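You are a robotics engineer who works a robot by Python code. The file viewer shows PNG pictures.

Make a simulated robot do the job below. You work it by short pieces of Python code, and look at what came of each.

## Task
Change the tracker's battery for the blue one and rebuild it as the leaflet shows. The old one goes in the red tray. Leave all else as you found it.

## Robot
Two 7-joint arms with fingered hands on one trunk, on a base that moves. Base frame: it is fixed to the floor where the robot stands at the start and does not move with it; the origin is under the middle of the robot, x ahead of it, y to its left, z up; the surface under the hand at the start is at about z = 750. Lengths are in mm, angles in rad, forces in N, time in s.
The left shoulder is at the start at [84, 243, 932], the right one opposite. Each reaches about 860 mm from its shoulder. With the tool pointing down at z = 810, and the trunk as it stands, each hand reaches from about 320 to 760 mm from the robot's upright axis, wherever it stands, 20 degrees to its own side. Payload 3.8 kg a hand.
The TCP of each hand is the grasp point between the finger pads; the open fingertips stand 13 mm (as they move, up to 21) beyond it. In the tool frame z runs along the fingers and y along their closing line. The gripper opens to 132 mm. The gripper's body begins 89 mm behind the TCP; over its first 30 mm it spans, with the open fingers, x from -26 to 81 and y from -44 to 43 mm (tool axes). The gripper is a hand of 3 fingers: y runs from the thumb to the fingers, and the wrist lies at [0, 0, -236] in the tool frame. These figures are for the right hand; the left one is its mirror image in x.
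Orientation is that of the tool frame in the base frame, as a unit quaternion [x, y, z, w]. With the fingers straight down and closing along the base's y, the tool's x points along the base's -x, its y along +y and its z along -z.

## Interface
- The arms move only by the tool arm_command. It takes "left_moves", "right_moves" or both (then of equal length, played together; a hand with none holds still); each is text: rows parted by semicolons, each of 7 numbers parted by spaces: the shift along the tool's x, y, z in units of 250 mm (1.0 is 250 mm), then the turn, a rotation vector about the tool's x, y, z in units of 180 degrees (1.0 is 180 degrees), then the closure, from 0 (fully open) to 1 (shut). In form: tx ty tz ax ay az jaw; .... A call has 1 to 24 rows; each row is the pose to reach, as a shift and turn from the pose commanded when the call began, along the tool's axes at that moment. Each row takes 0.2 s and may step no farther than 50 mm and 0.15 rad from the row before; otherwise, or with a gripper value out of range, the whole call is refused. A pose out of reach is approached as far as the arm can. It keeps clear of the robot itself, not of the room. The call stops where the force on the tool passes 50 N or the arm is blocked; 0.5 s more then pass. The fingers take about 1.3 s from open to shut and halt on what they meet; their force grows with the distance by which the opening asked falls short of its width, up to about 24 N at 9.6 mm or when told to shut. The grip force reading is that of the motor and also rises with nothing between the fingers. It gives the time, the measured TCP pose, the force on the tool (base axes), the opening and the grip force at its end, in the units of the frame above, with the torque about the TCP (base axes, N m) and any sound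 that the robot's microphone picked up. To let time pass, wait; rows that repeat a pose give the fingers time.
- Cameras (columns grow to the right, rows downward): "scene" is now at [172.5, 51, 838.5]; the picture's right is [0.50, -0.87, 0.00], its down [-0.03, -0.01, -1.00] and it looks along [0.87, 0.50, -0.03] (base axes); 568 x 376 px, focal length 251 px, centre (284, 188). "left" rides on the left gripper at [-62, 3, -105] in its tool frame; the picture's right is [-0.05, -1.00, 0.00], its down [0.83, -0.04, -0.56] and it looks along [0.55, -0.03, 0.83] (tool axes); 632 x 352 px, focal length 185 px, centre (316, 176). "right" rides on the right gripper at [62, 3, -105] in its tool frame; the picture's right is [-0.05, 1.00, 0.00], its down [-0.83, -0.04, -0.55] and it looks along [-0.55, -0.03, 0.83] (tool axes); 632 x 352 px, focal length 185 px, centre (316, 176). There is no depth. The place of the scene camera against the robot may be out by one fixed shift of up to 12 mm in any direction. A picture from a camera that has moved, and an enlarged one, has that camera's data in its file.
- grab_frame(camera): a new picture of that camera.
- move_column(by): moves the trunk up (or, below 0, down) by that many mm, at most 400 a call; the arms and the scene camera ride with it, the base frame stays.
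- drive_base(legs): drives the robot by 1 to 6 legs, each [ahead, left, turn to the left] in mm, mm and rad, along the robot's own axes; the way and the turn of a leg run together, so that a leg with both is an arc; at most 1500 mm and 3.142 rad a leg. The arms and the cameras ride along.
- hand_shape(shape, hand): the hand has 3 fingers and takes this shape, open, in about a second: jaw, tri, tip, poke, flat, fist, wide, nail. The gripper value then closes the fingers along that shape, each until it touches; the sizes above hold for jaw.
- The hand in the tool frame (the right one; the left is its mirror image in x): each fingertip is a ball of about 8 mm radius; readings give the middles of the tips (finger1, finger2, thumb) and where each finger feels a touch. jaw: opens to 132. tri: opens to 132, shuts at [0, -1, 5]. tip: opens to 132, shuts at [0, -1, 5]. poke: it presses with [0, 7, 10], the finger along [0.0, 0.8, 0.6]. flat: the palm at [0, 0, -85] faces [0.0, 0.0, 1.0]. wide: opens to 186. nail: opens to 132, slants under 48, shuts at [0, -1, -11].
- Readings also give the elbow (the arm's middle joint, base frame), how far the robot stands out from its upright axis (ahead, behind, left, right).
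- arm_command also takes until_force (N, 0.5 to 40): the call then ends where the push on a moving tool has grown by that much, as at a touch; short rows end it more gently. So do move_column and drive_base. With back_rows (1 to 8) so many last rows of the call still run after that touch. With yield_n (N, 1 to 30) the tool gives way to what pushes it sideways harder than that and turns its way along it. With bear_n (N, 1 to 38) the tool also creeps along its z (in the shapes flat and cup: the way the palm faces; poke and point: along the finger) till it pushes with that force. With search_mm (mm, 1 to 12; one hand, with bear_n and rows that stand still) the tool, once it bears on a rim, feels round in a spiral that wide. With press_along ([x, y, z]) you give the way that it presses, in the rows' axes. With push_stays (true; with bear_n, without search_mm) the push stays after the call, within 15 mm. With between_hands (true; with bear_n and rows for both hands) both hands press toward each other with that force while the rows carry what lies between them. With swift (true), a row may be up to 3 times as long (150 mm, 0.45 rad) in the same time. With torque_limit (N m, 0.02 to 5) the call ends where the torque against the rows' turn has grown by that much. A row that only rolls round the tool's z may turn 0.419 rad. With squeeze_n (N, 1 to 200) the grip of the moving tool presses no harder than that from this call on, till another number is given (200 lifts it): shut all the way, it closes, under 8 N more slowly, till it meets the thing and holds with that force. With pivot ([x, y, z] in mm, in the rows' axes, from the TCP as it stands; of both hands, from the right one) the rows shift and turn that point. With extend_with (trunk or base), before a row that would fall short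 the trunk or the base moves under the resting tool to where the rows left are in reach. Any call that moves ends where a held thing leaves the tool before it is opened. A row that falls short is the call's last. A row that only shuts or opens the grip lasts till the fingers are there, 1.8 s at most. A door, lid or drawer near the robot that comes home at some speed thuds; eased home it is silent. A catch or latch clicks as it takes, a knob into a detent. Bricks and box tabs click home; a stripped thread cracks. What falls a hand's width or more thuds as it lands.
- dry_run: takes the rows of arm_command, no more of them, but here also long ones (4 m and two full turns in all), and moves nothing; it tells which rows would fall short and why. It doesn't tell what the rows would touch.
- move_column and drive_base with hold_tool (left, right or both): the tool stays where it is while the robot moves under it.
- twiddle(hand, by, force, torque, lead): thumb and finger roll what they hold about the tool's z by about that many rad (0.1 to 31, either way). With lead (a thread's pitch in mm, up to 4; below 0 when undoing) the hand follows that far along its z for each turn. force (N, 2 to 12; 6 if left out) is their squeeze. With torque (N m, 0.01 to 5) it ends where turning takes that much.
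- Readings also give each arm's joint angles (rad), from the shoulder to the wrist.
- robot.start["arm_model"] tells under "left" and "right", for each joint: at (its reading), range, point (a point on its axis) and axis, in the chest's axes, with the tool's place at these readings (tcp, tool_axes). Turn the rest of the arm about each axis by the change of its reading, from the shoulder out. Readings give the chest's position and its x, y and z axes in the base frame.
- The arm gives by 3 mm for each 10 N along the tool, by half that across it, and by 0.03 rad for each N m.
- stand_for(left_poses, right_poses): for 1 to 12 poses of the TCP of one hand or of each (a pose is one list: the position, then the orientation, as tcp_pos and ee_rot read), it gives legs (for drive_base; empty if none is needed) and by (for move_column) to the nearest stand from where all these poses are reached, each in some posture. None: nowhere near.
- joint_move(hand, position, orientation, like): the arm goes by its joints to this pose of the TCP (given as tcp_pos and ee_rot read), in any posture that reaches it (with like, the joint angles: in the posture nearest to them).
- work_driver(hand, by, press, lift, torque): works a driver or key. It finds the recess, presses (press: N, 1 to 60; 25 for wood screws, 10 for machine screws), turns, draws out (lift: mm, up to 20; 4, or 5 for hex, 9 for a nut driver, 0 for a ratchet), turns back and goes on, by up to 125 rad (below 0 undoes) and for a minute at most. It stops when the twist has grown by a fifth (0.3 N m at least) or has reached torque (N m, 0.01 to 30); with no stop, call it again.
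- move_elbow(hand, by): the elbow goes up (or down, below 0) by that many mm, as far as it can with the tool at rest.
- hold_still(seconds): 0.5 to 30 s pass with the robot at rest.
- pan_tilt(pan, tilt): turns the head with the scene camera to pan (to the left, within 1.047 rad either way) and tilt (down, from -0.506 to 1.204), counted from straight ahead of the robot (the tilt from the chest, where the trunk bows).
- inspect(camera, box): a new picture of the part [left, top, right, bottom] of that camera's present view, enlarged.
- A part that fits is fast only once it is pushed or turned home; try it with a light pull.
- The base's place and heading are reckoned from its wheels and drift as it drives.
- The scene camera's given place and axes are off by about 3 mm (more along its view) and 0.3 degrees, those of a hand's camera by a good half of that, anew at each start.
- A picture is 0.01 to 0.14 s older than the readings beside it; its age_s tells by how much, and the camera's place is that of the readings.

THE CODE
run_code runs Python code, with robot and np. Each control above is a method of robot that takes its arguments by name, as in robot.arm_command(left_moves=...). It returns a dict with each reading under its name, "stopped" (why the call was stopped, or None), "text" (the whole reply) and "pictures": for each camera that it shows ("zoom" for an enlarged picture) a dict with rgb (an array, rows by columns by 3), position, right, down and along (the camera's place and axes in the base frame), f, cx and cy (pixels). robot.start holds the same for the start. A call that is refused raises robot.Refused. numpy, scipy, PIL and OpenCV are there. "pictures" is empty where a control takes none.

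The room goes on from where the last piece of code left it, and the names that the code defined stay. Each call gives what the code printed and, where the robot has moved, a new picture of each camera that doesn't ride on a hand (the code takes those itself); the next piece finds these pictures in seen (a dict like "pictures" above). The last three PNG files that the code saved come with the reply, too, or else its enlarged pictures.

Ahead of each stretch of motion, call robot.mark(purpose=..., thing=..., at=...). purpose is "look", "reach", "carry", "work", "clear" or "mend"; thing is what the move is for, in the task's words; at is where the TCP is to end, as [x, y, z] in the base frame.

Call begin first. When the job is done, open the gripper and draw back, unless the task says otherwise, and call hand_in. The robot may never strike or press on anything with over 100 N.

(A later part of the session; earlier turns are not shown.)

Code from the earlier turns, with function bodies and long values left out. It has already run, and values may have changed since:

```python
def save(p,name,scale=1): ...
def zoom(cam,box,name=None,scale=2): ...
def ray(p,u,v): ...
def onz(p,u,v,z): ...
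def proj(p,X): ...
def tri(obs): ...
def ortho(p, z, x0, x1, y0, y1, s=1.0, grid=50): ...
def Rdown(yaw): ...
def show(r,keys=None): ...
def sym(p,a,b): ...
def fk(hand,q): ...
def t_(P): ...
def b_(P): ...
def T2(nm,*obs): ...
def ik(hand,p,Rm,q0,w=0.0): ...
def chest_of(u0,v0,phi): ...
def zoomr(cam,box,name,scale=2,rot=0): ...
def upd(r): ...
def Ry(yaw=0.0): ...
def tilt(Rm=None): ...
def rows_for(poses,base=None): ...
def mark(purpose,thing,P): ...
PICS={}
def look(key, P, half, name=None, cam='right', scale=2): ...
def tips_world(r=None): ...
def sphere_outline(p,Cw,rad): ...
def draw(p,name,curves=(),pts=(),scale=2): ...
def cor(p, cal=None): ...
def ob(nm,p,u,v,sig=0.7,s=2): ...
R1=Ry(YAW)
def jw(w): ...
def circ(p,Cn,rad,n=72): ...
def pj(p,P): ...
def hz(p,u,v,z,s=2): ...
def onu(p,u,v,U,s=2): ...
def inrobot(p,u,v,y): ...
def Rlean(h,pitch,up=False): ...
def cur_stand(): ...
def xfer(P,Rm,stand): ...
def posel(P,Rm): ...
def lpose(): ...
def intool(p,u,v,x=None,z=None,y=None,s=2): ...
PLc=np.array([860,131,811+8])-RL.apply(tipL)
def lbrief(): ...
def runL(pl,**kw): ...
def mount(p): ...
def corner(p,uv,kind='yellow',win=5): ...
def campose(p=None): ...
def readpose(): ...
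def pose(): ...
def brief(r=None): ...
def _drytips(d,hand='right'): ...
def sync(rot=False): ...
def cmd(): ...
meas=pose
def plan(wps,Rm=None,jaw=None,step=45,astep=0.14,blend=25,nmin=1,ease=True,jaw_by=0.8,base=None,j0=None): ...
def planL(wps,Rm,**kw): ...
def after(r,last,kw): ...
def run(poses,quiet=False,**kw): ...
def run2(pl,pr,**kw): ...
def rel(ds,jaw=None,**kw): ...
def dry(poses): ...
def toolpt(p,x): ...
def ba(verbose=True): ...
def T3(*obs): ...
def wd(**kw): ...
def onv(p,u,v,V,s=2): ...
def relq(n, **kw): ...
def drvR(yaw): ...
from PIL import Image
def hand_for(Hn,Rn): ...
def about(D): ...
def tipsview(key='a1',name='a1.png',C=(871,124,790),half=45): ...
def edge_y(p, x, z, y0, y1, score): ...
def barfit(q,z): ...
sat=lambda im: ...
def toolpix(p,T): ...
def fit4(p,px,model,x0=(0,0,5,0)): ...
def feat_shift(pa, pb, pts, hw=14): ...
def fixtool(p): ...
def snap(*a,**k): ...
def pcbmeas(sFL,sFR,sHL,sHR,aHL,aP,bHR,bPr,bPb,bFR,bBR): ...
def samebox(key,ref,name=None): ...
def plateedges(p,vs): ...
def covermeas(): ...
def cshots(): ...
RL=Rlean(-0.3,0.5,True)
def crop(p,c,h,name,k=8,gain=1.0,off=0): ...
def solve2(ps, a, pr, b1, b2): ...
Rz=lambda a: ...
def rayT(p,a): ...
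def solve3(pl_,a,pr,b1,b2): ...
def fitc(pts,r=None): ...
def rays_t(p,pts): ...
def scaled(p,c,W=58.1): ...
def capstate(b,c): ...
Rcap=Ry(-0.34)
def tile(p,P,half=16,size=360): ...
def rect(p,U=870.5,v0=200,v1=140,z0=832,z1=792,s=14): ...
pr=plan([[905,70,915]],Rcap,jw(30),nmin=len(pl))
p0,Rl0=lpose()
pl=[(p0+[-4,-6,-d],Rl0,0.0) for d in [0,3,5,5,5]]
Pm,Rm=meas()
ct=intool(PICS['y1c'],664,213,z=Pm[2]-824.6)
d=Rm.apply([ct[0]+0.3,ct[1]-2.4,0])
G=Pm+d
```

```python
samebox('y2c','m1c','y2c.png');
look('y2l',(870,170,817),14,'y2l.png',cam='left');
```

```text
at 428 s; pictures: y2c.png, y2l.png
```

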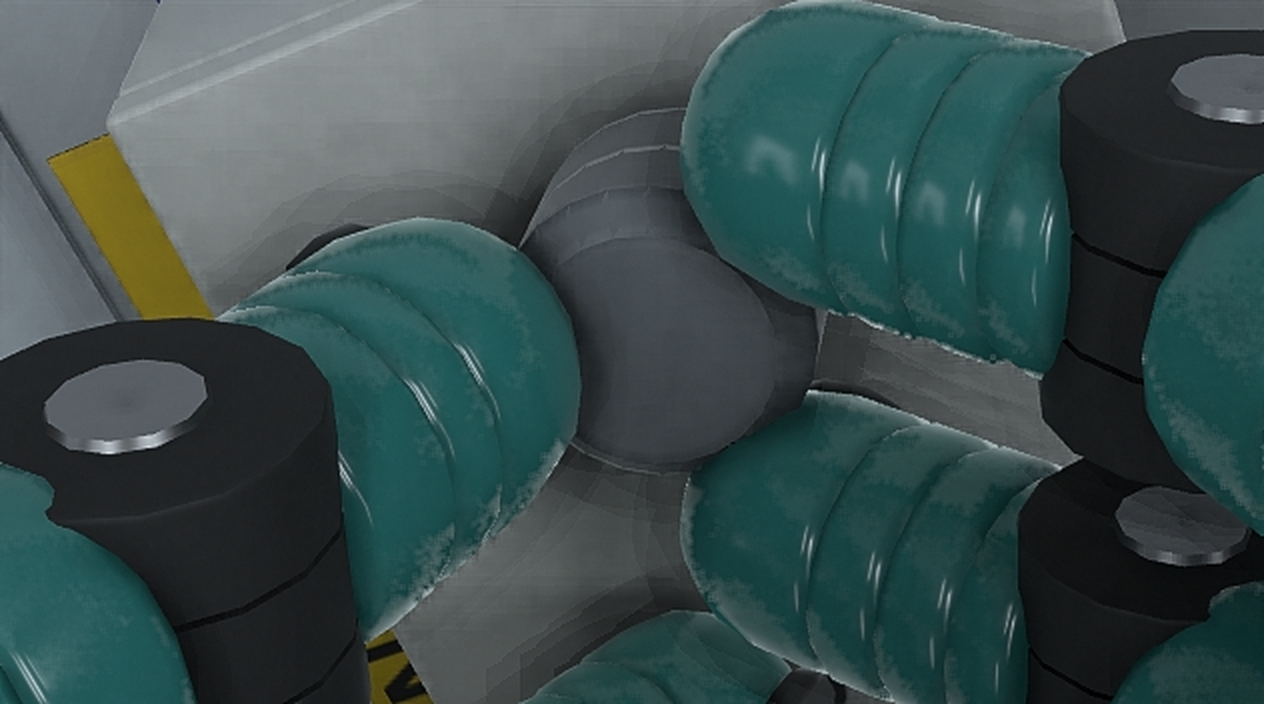

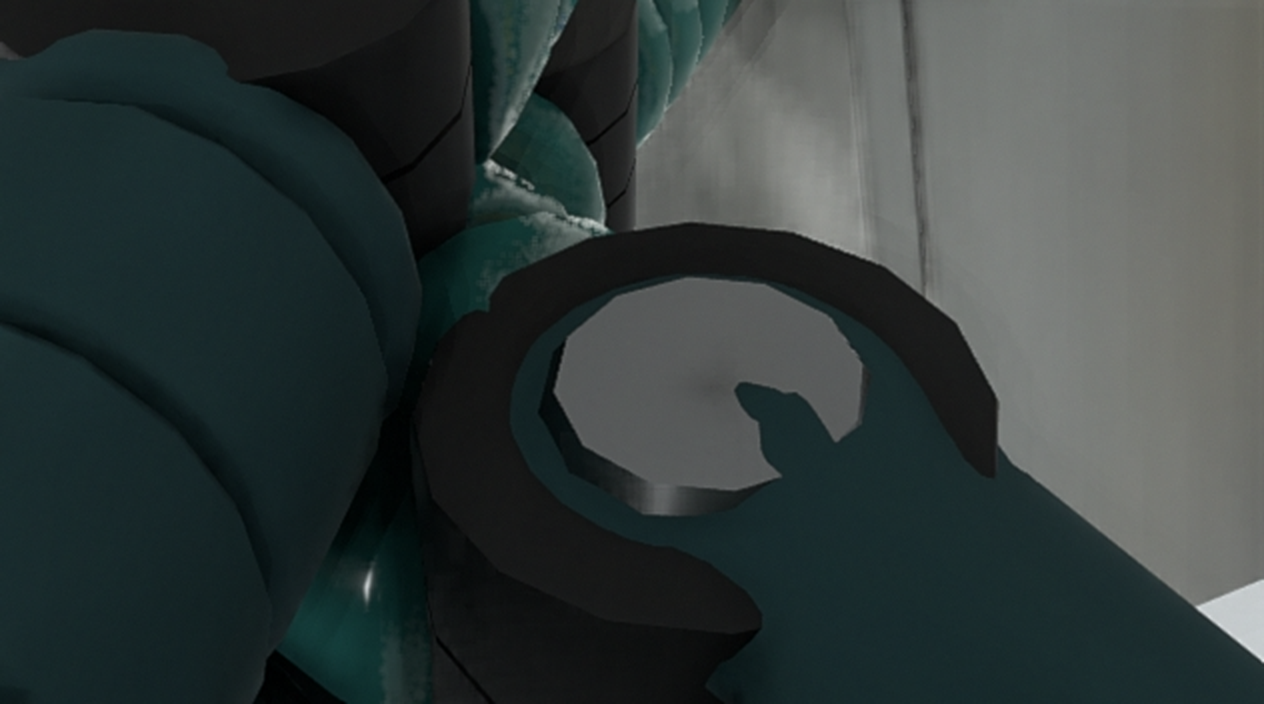

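```python
p0,Rc=cmd()
r=run([(p0,Rc,jw(30))])
samebox('y3x','m2x','y3x.png');samebox('y3c','m1c','y3c.png');
```

```text
t 429.5 P [867.8  171.18 830.92] (read [867.3  170.98 830.5 ] ) rot [  -2.    1. -337.] F [-0.2  1.1  0.5] T [ 0.03 -0.    0.  ] w 30.5 gf 0.1
    right_mean force: [0.18, -0.02, 0.44]
    right_fingertips: [[12.4, 22.8, 5.0], [-11.3, 22.8, 4.6], [-0.4, -23.5, 4.1]]
    right_joint angles: [1.51, 0.607, -0.922, 0.787, 1.218, -1.569, 1.143]
    cmd [868.24 171.15 829.  ] meas-cmd [-0.44  0.03  1.92]
at 430 s; pictures: scene, y3x.png, y3c.png
```

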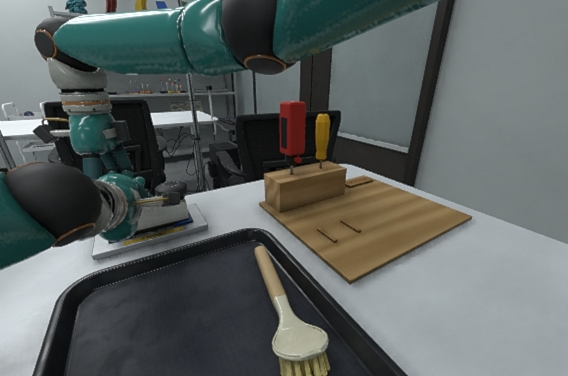

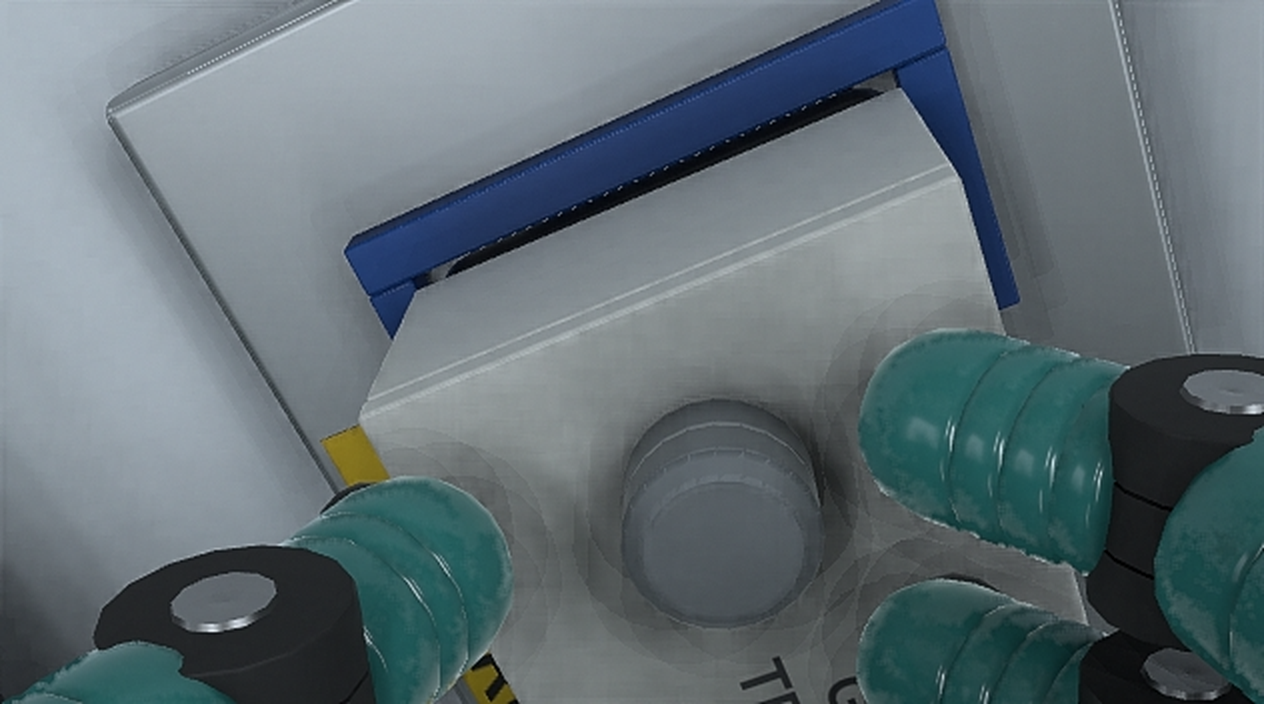

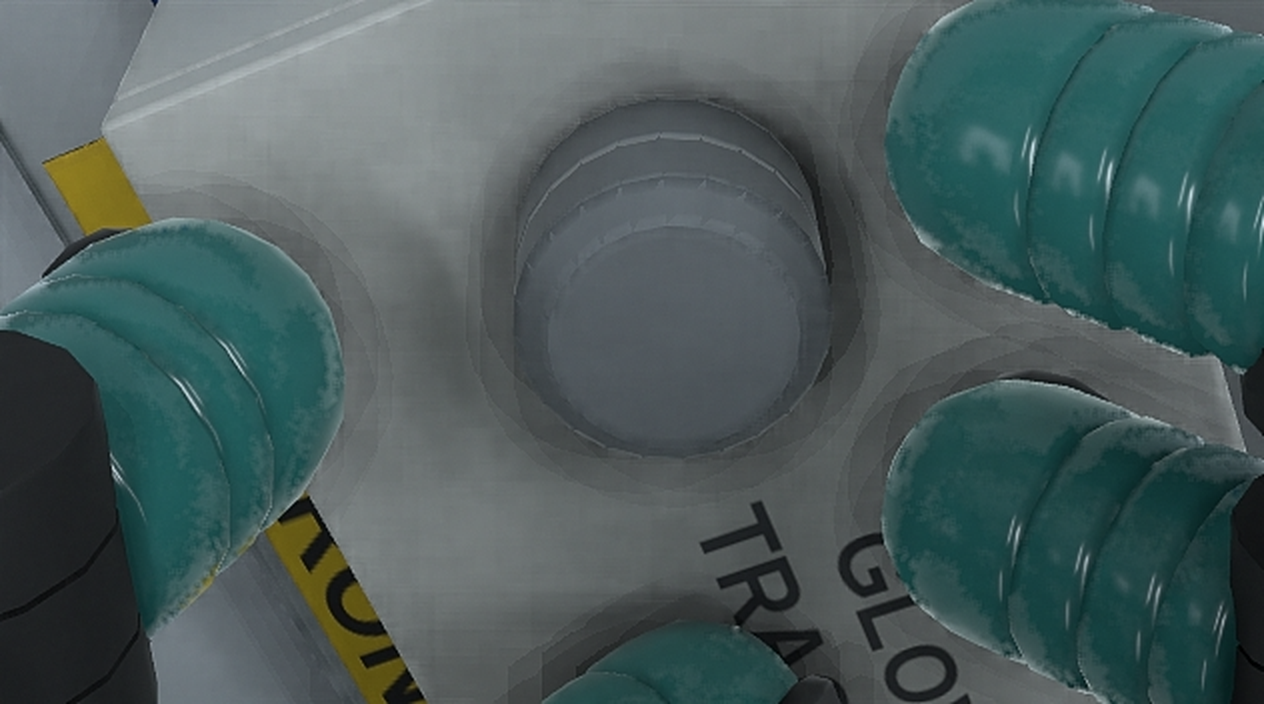

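```python
Pm,Rm=meas();cc=hz(PICS['y3c'],673,335,823.6);print(cc)
Pp=np.array([cc[0],cc[1],840.6])-Rcap.apply([0,-24.3,0]);print(Pp)
mark('mend','top of the grey cap',Pp)
pL,RLn=lpose();p0,Rc=cmd()
pl=planL([pL+[-6,-1,25],[765,165,880],[660,275,915]],Rlean(-0.25,0.55,True),nmin=10,blend=25)
pr=plan([p0+[0,0,13],Pp],Rcap,nmin=6,blend=6);pr=pr+[pr[-1]]*(len(pl)-len(pr))
run2(pl,pr)
pz=look('y4s',(871,165,815),15,cam='scene')
Image.fromarray(np.vstack([rect(PICS['h2s']),rect(pz)])).save('cmp.png');samebox('y4x','m2x','y4x.png');
```

```text
[871.13 169.   823.6 ]
[894.04 160.9  840.6 ]
t 432.5 L [660.34 275.41 910.7 ] tips [[670.2, 260.3, 908.0], [675.9, 283.8, 906.8], [669.2, 272.7, 958.8]] F [-0.4  0.7 -0.7] q [1.155, 0.721, -1.063, 2.194, 0.26, -1.182, 1.049] touch None stop None chest [142.3, 198.8, 1145.8] head [-0.899, 0.401]
t 432.5 P [893.46 162.31 841.36] (read [893.59 162.77 840.5 ] ) rot [  -1.    1. -338.] F [-0.3 -0.3  0.3] T [0.   0.03 0.01] w 30.5 gf 0.1
    right_fingertips: [[12.4, 22.8, 5.0], [-11.3, 22.8, 4.6], [-0.4, -23.5, 4.1]]
    right_joint angles: [1.588, 0.538, -0.922, 0.524, 1.215, -1.541, 0.983]
    cmd [894.04 160.9  840.6 ] meas-cmd [-0.58  1.41  0.76]
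at 433 s; pictures: scene, cmp.png, y4x.png
```

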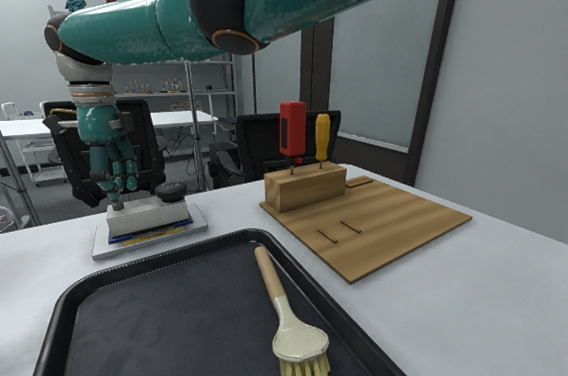

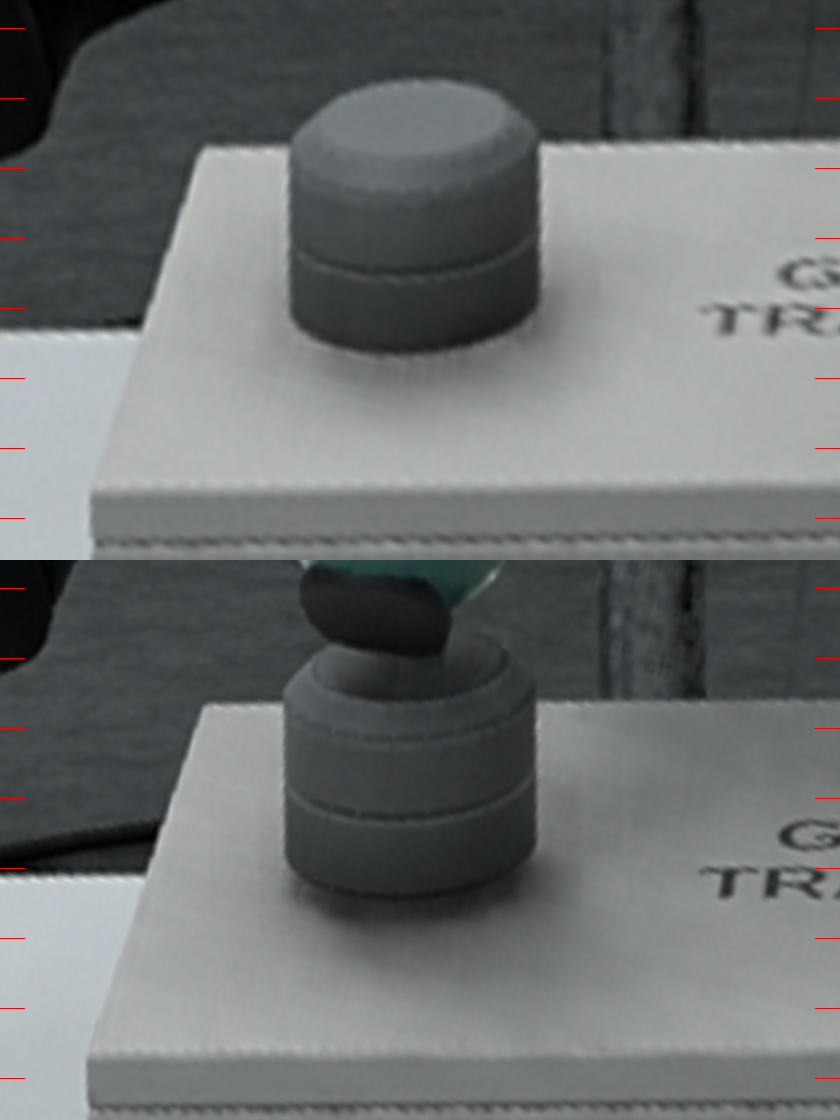

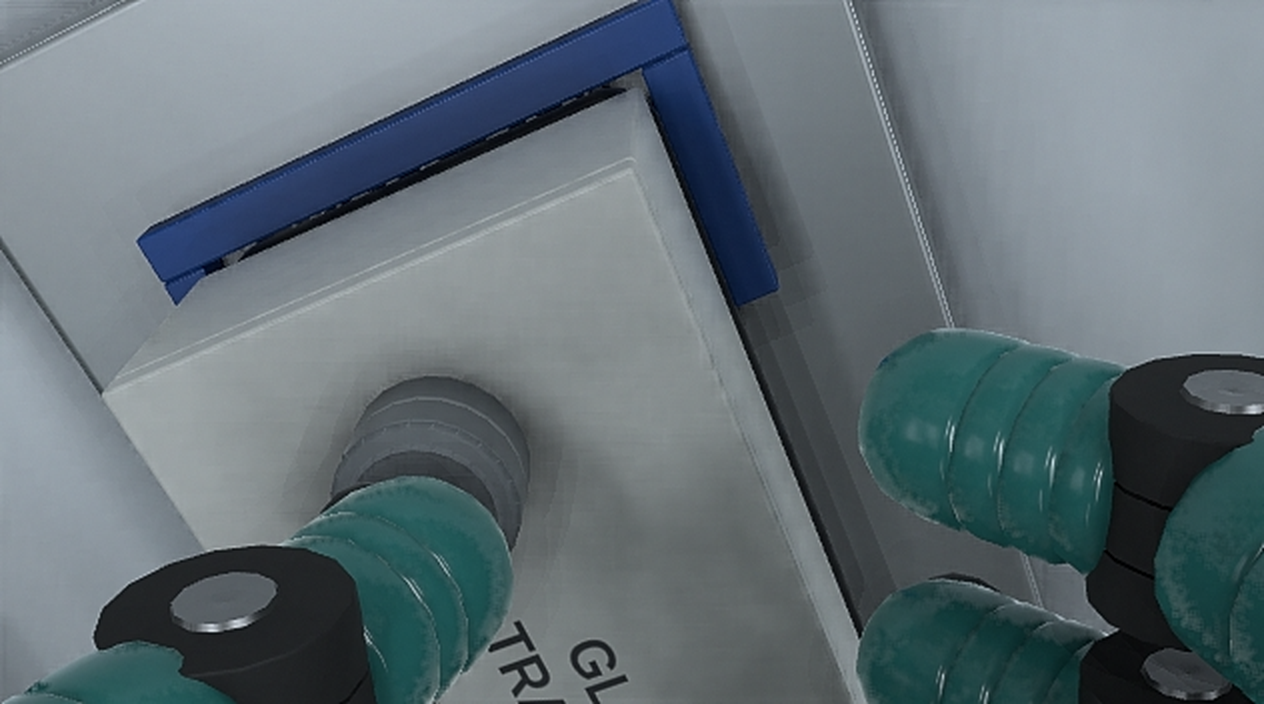

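```python
mark('mend','press the grey cap home',cmd()[0]+[0,0,-5])
r=rel([[1,-0.8,-2.5],[1,-0.8,-5],[1,-0.8,-7.5]]+[[1,-0.8,-7.5]]*5,bear_n=24)
pz=look('y5s',(871,165,815),15,cam='scene')
Image.fromarray(np.vstack([rect(PICS['h2s']),rect(pz)])).save('cmp.png');samebox('y5x','m2x','y5x.png');
```

```text
t 434.6 P [892.21 161.88 836.49] (read [891.83 162.36 836.6 ] ) rot [   6.   13. -333.] F [-0.7 -1.6 24.8] T [0.16 0.65 0.06] w 29.0 gf 0.0
    right_mean force: [-1.61, -2.85, 25.12]
    right_fingertips: [[12.4, 22.8, 5.0], [-11.3, 22.8, 4.6], [0.3, -23.4, 4.1]]
    right_touch: [-, -, [-1.4, -24.5, 13.7]]
    right_joint angles: [1.597, 0.513, -0.911, 0.454, 1.216, -1.529, 0.937]
    heard: snap
    cmd [894.27 160.89 823.98] meas-cmd [-2.06  0.99 12.51]
at 435 s; pictures: scene, cmp.png, y5x.png
```

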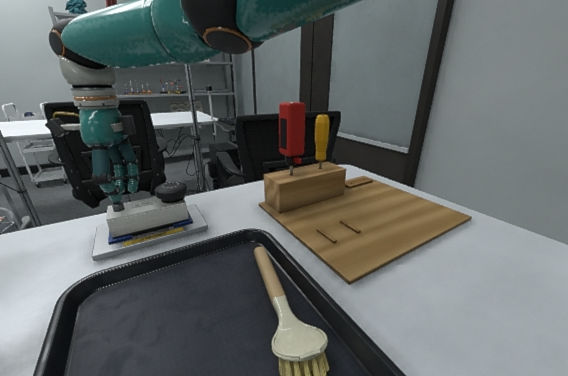

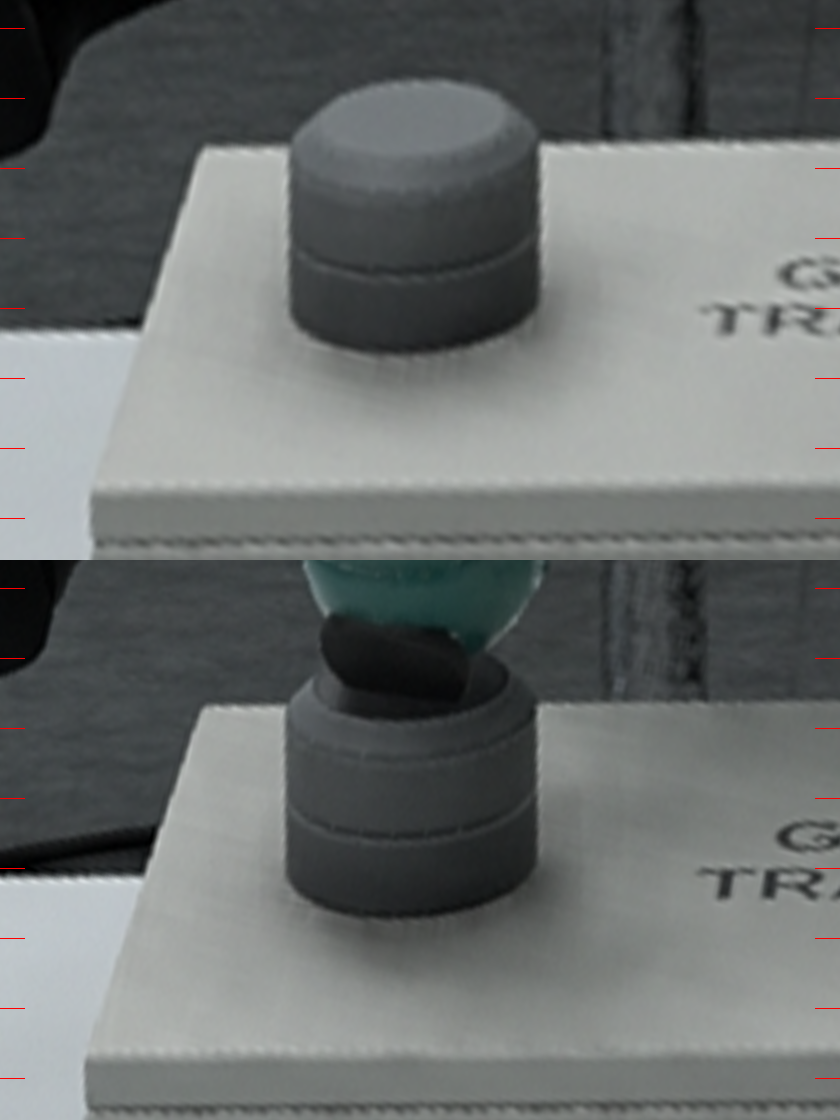

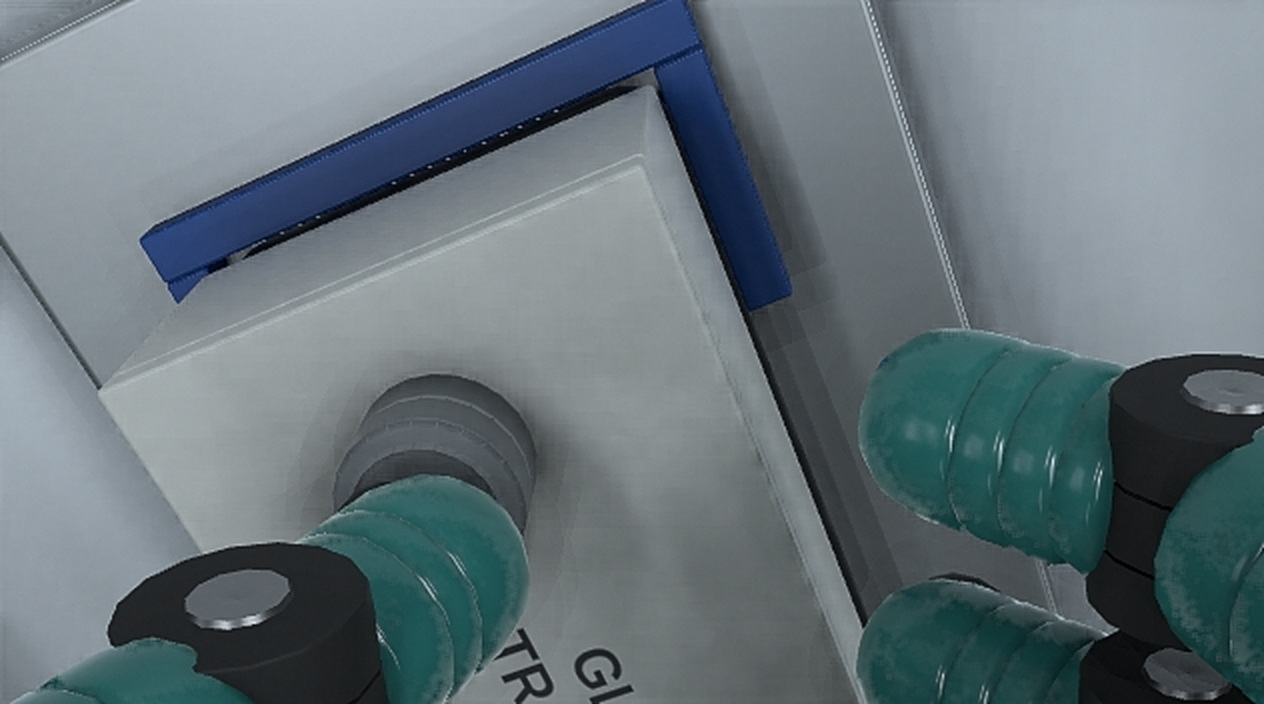

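```python
pz=look('y6s',(871,78,820),15,cam='scene')
for k in ['h2s','h2t']: print(k,pj(PICS[k],[871,78,820]),PICS[k]['rgb'].shape)
kw=dict(U=871.0,v0=115,v1=42,z0=850,z1=790,s=11)
Image.fromarray(np.hstack([rect(PICS['h2s'],**kw),rect(pz,**kw)])).save('cmp.png')
```

```text
h2s [379.32  73.11] (376, 568, 3)
h2t [370.94 339.65] (376, 568, 3)
at 435 s; pictures: cmp.png
```

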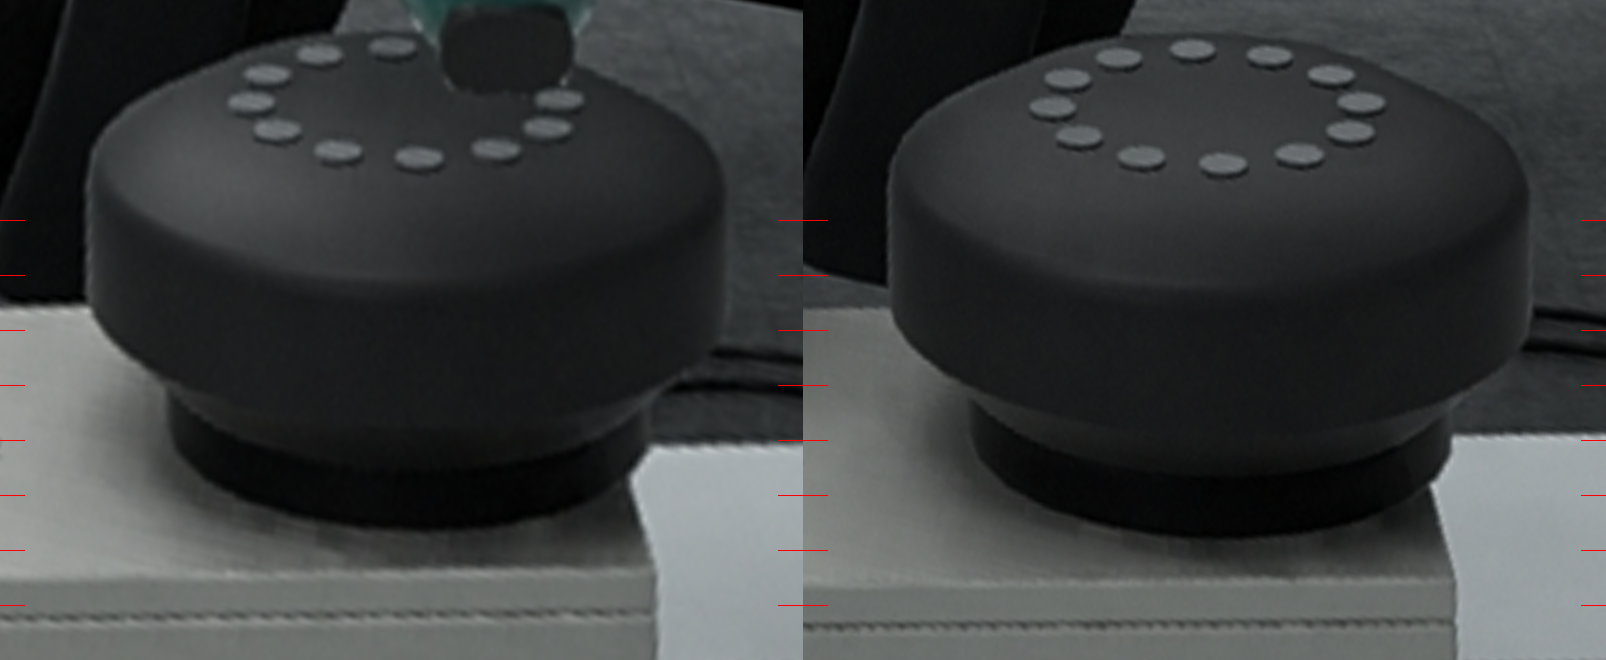

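```python
p0,Rc=cmd();E=np.array([735.,10.,965.])
mark('clear','grey cap and tracker',E)
ps_=plan([p0+[0,0,85],E],R1,jw(100),nmin=12,blend=35)
r=run(ps_)
pz=look('y7s',(871,165,815),15,cam='scene')
Image.fromarray(np.vstack([rect(PICS['h2s']),rect(pz)])).save('cmp.png')
look('z8',(871,124,800),55,'z8.png',cam='scene');snap('z9',[0,0,632,352],'z9.png',cam='left');lbrief()
```

```text
t 437.4 P [735.27  10.17 964.46] (read [735.51   9.63 964.4 ] ) rot [ 4.  1. 11.] F [-0.5 -0.5  0.7] T [ 0.03 -0.   -0.04] w 98.0 gf 0.0
    right_fingertips: [[11.6, 57.9, 5.0], [-11.9, 57.9, 5.6], [0.1, -58.7, 3.1]]
    right_joint angles: [1.274, 1.335, -0.71, 1.866, 1.595, -1.768, 1.178]
    cmd [735.  10. 965.] meas-cmd [ 0.27  0.17 -0.54]
t 437.4 L [660.97 275.39 910.7 ] tips [[670.8, 260.3, 908.0], [676.5, 283.8, 906.8], [669.8, 272.7, 958.8]] F [0.2 0.  0. ] q [1.155, 0.721, -1.063, 2.196, 0.26, -1.182, 1.049] touch None stop None chest [141.7, 197.6, 1145.8] head [-0.899, 0.401]
at 437 s; pictures: scene, cmp.png, z8.png, z9.png
```

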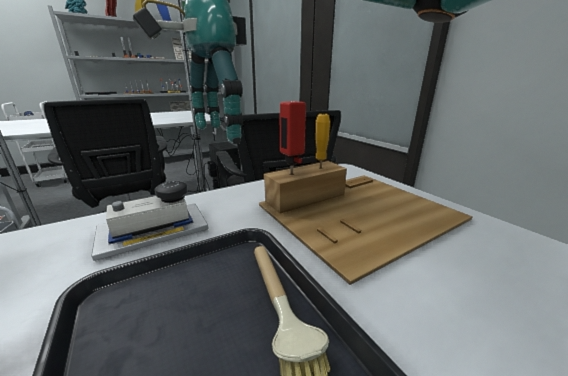

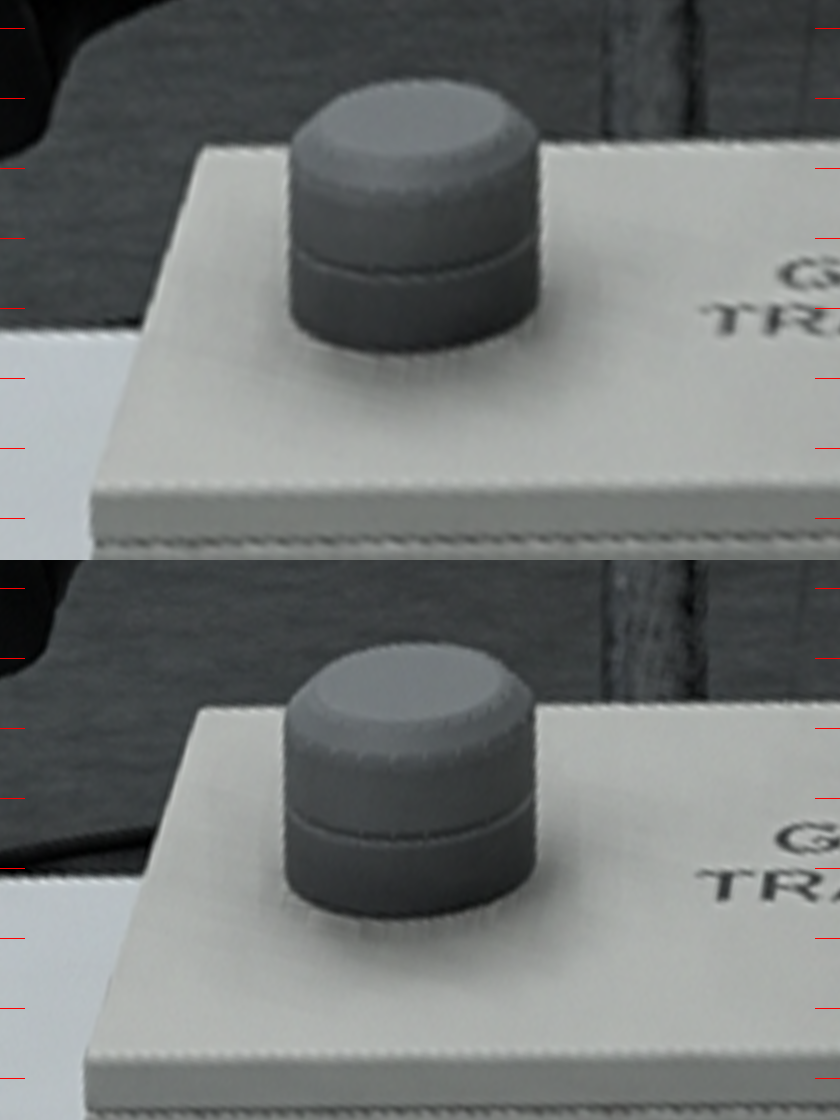

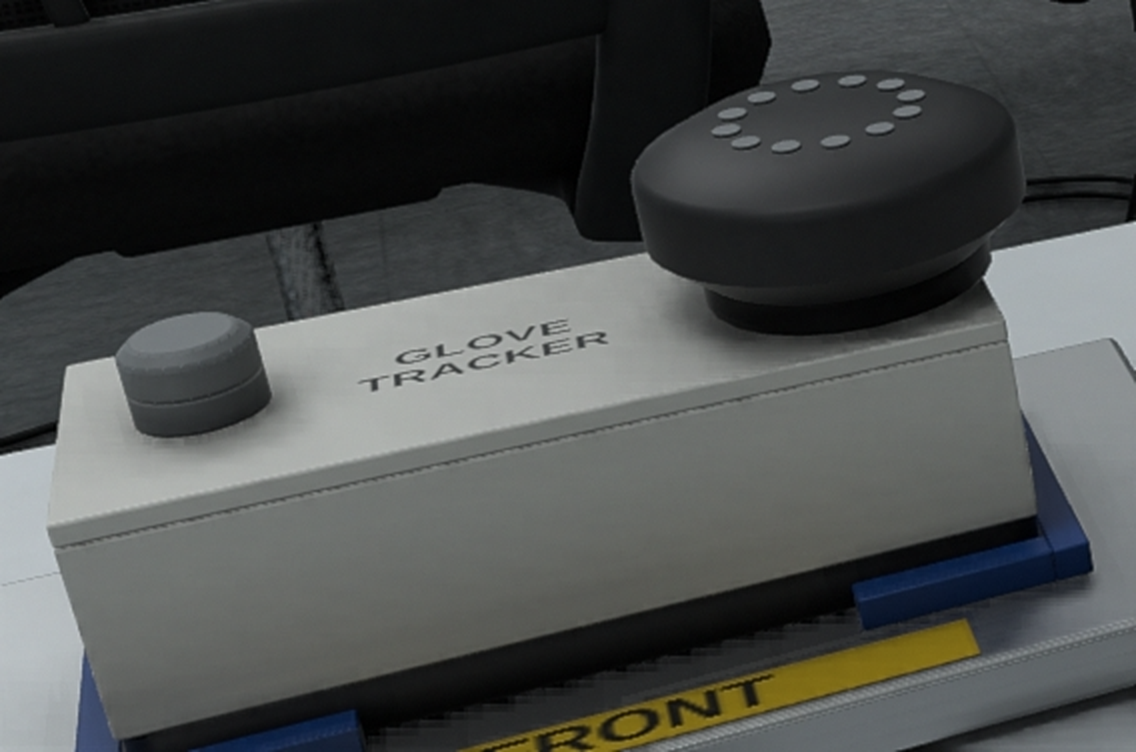

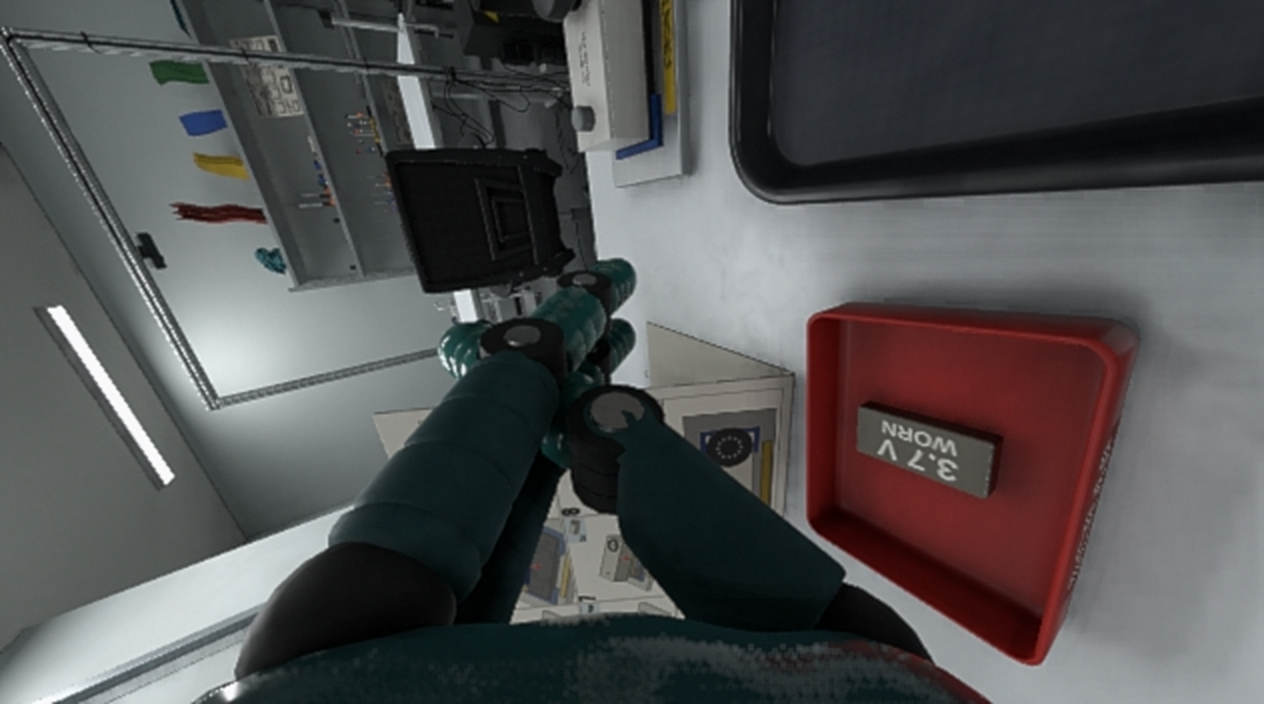

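Request:
hand_in()

```text
Handed in.
```

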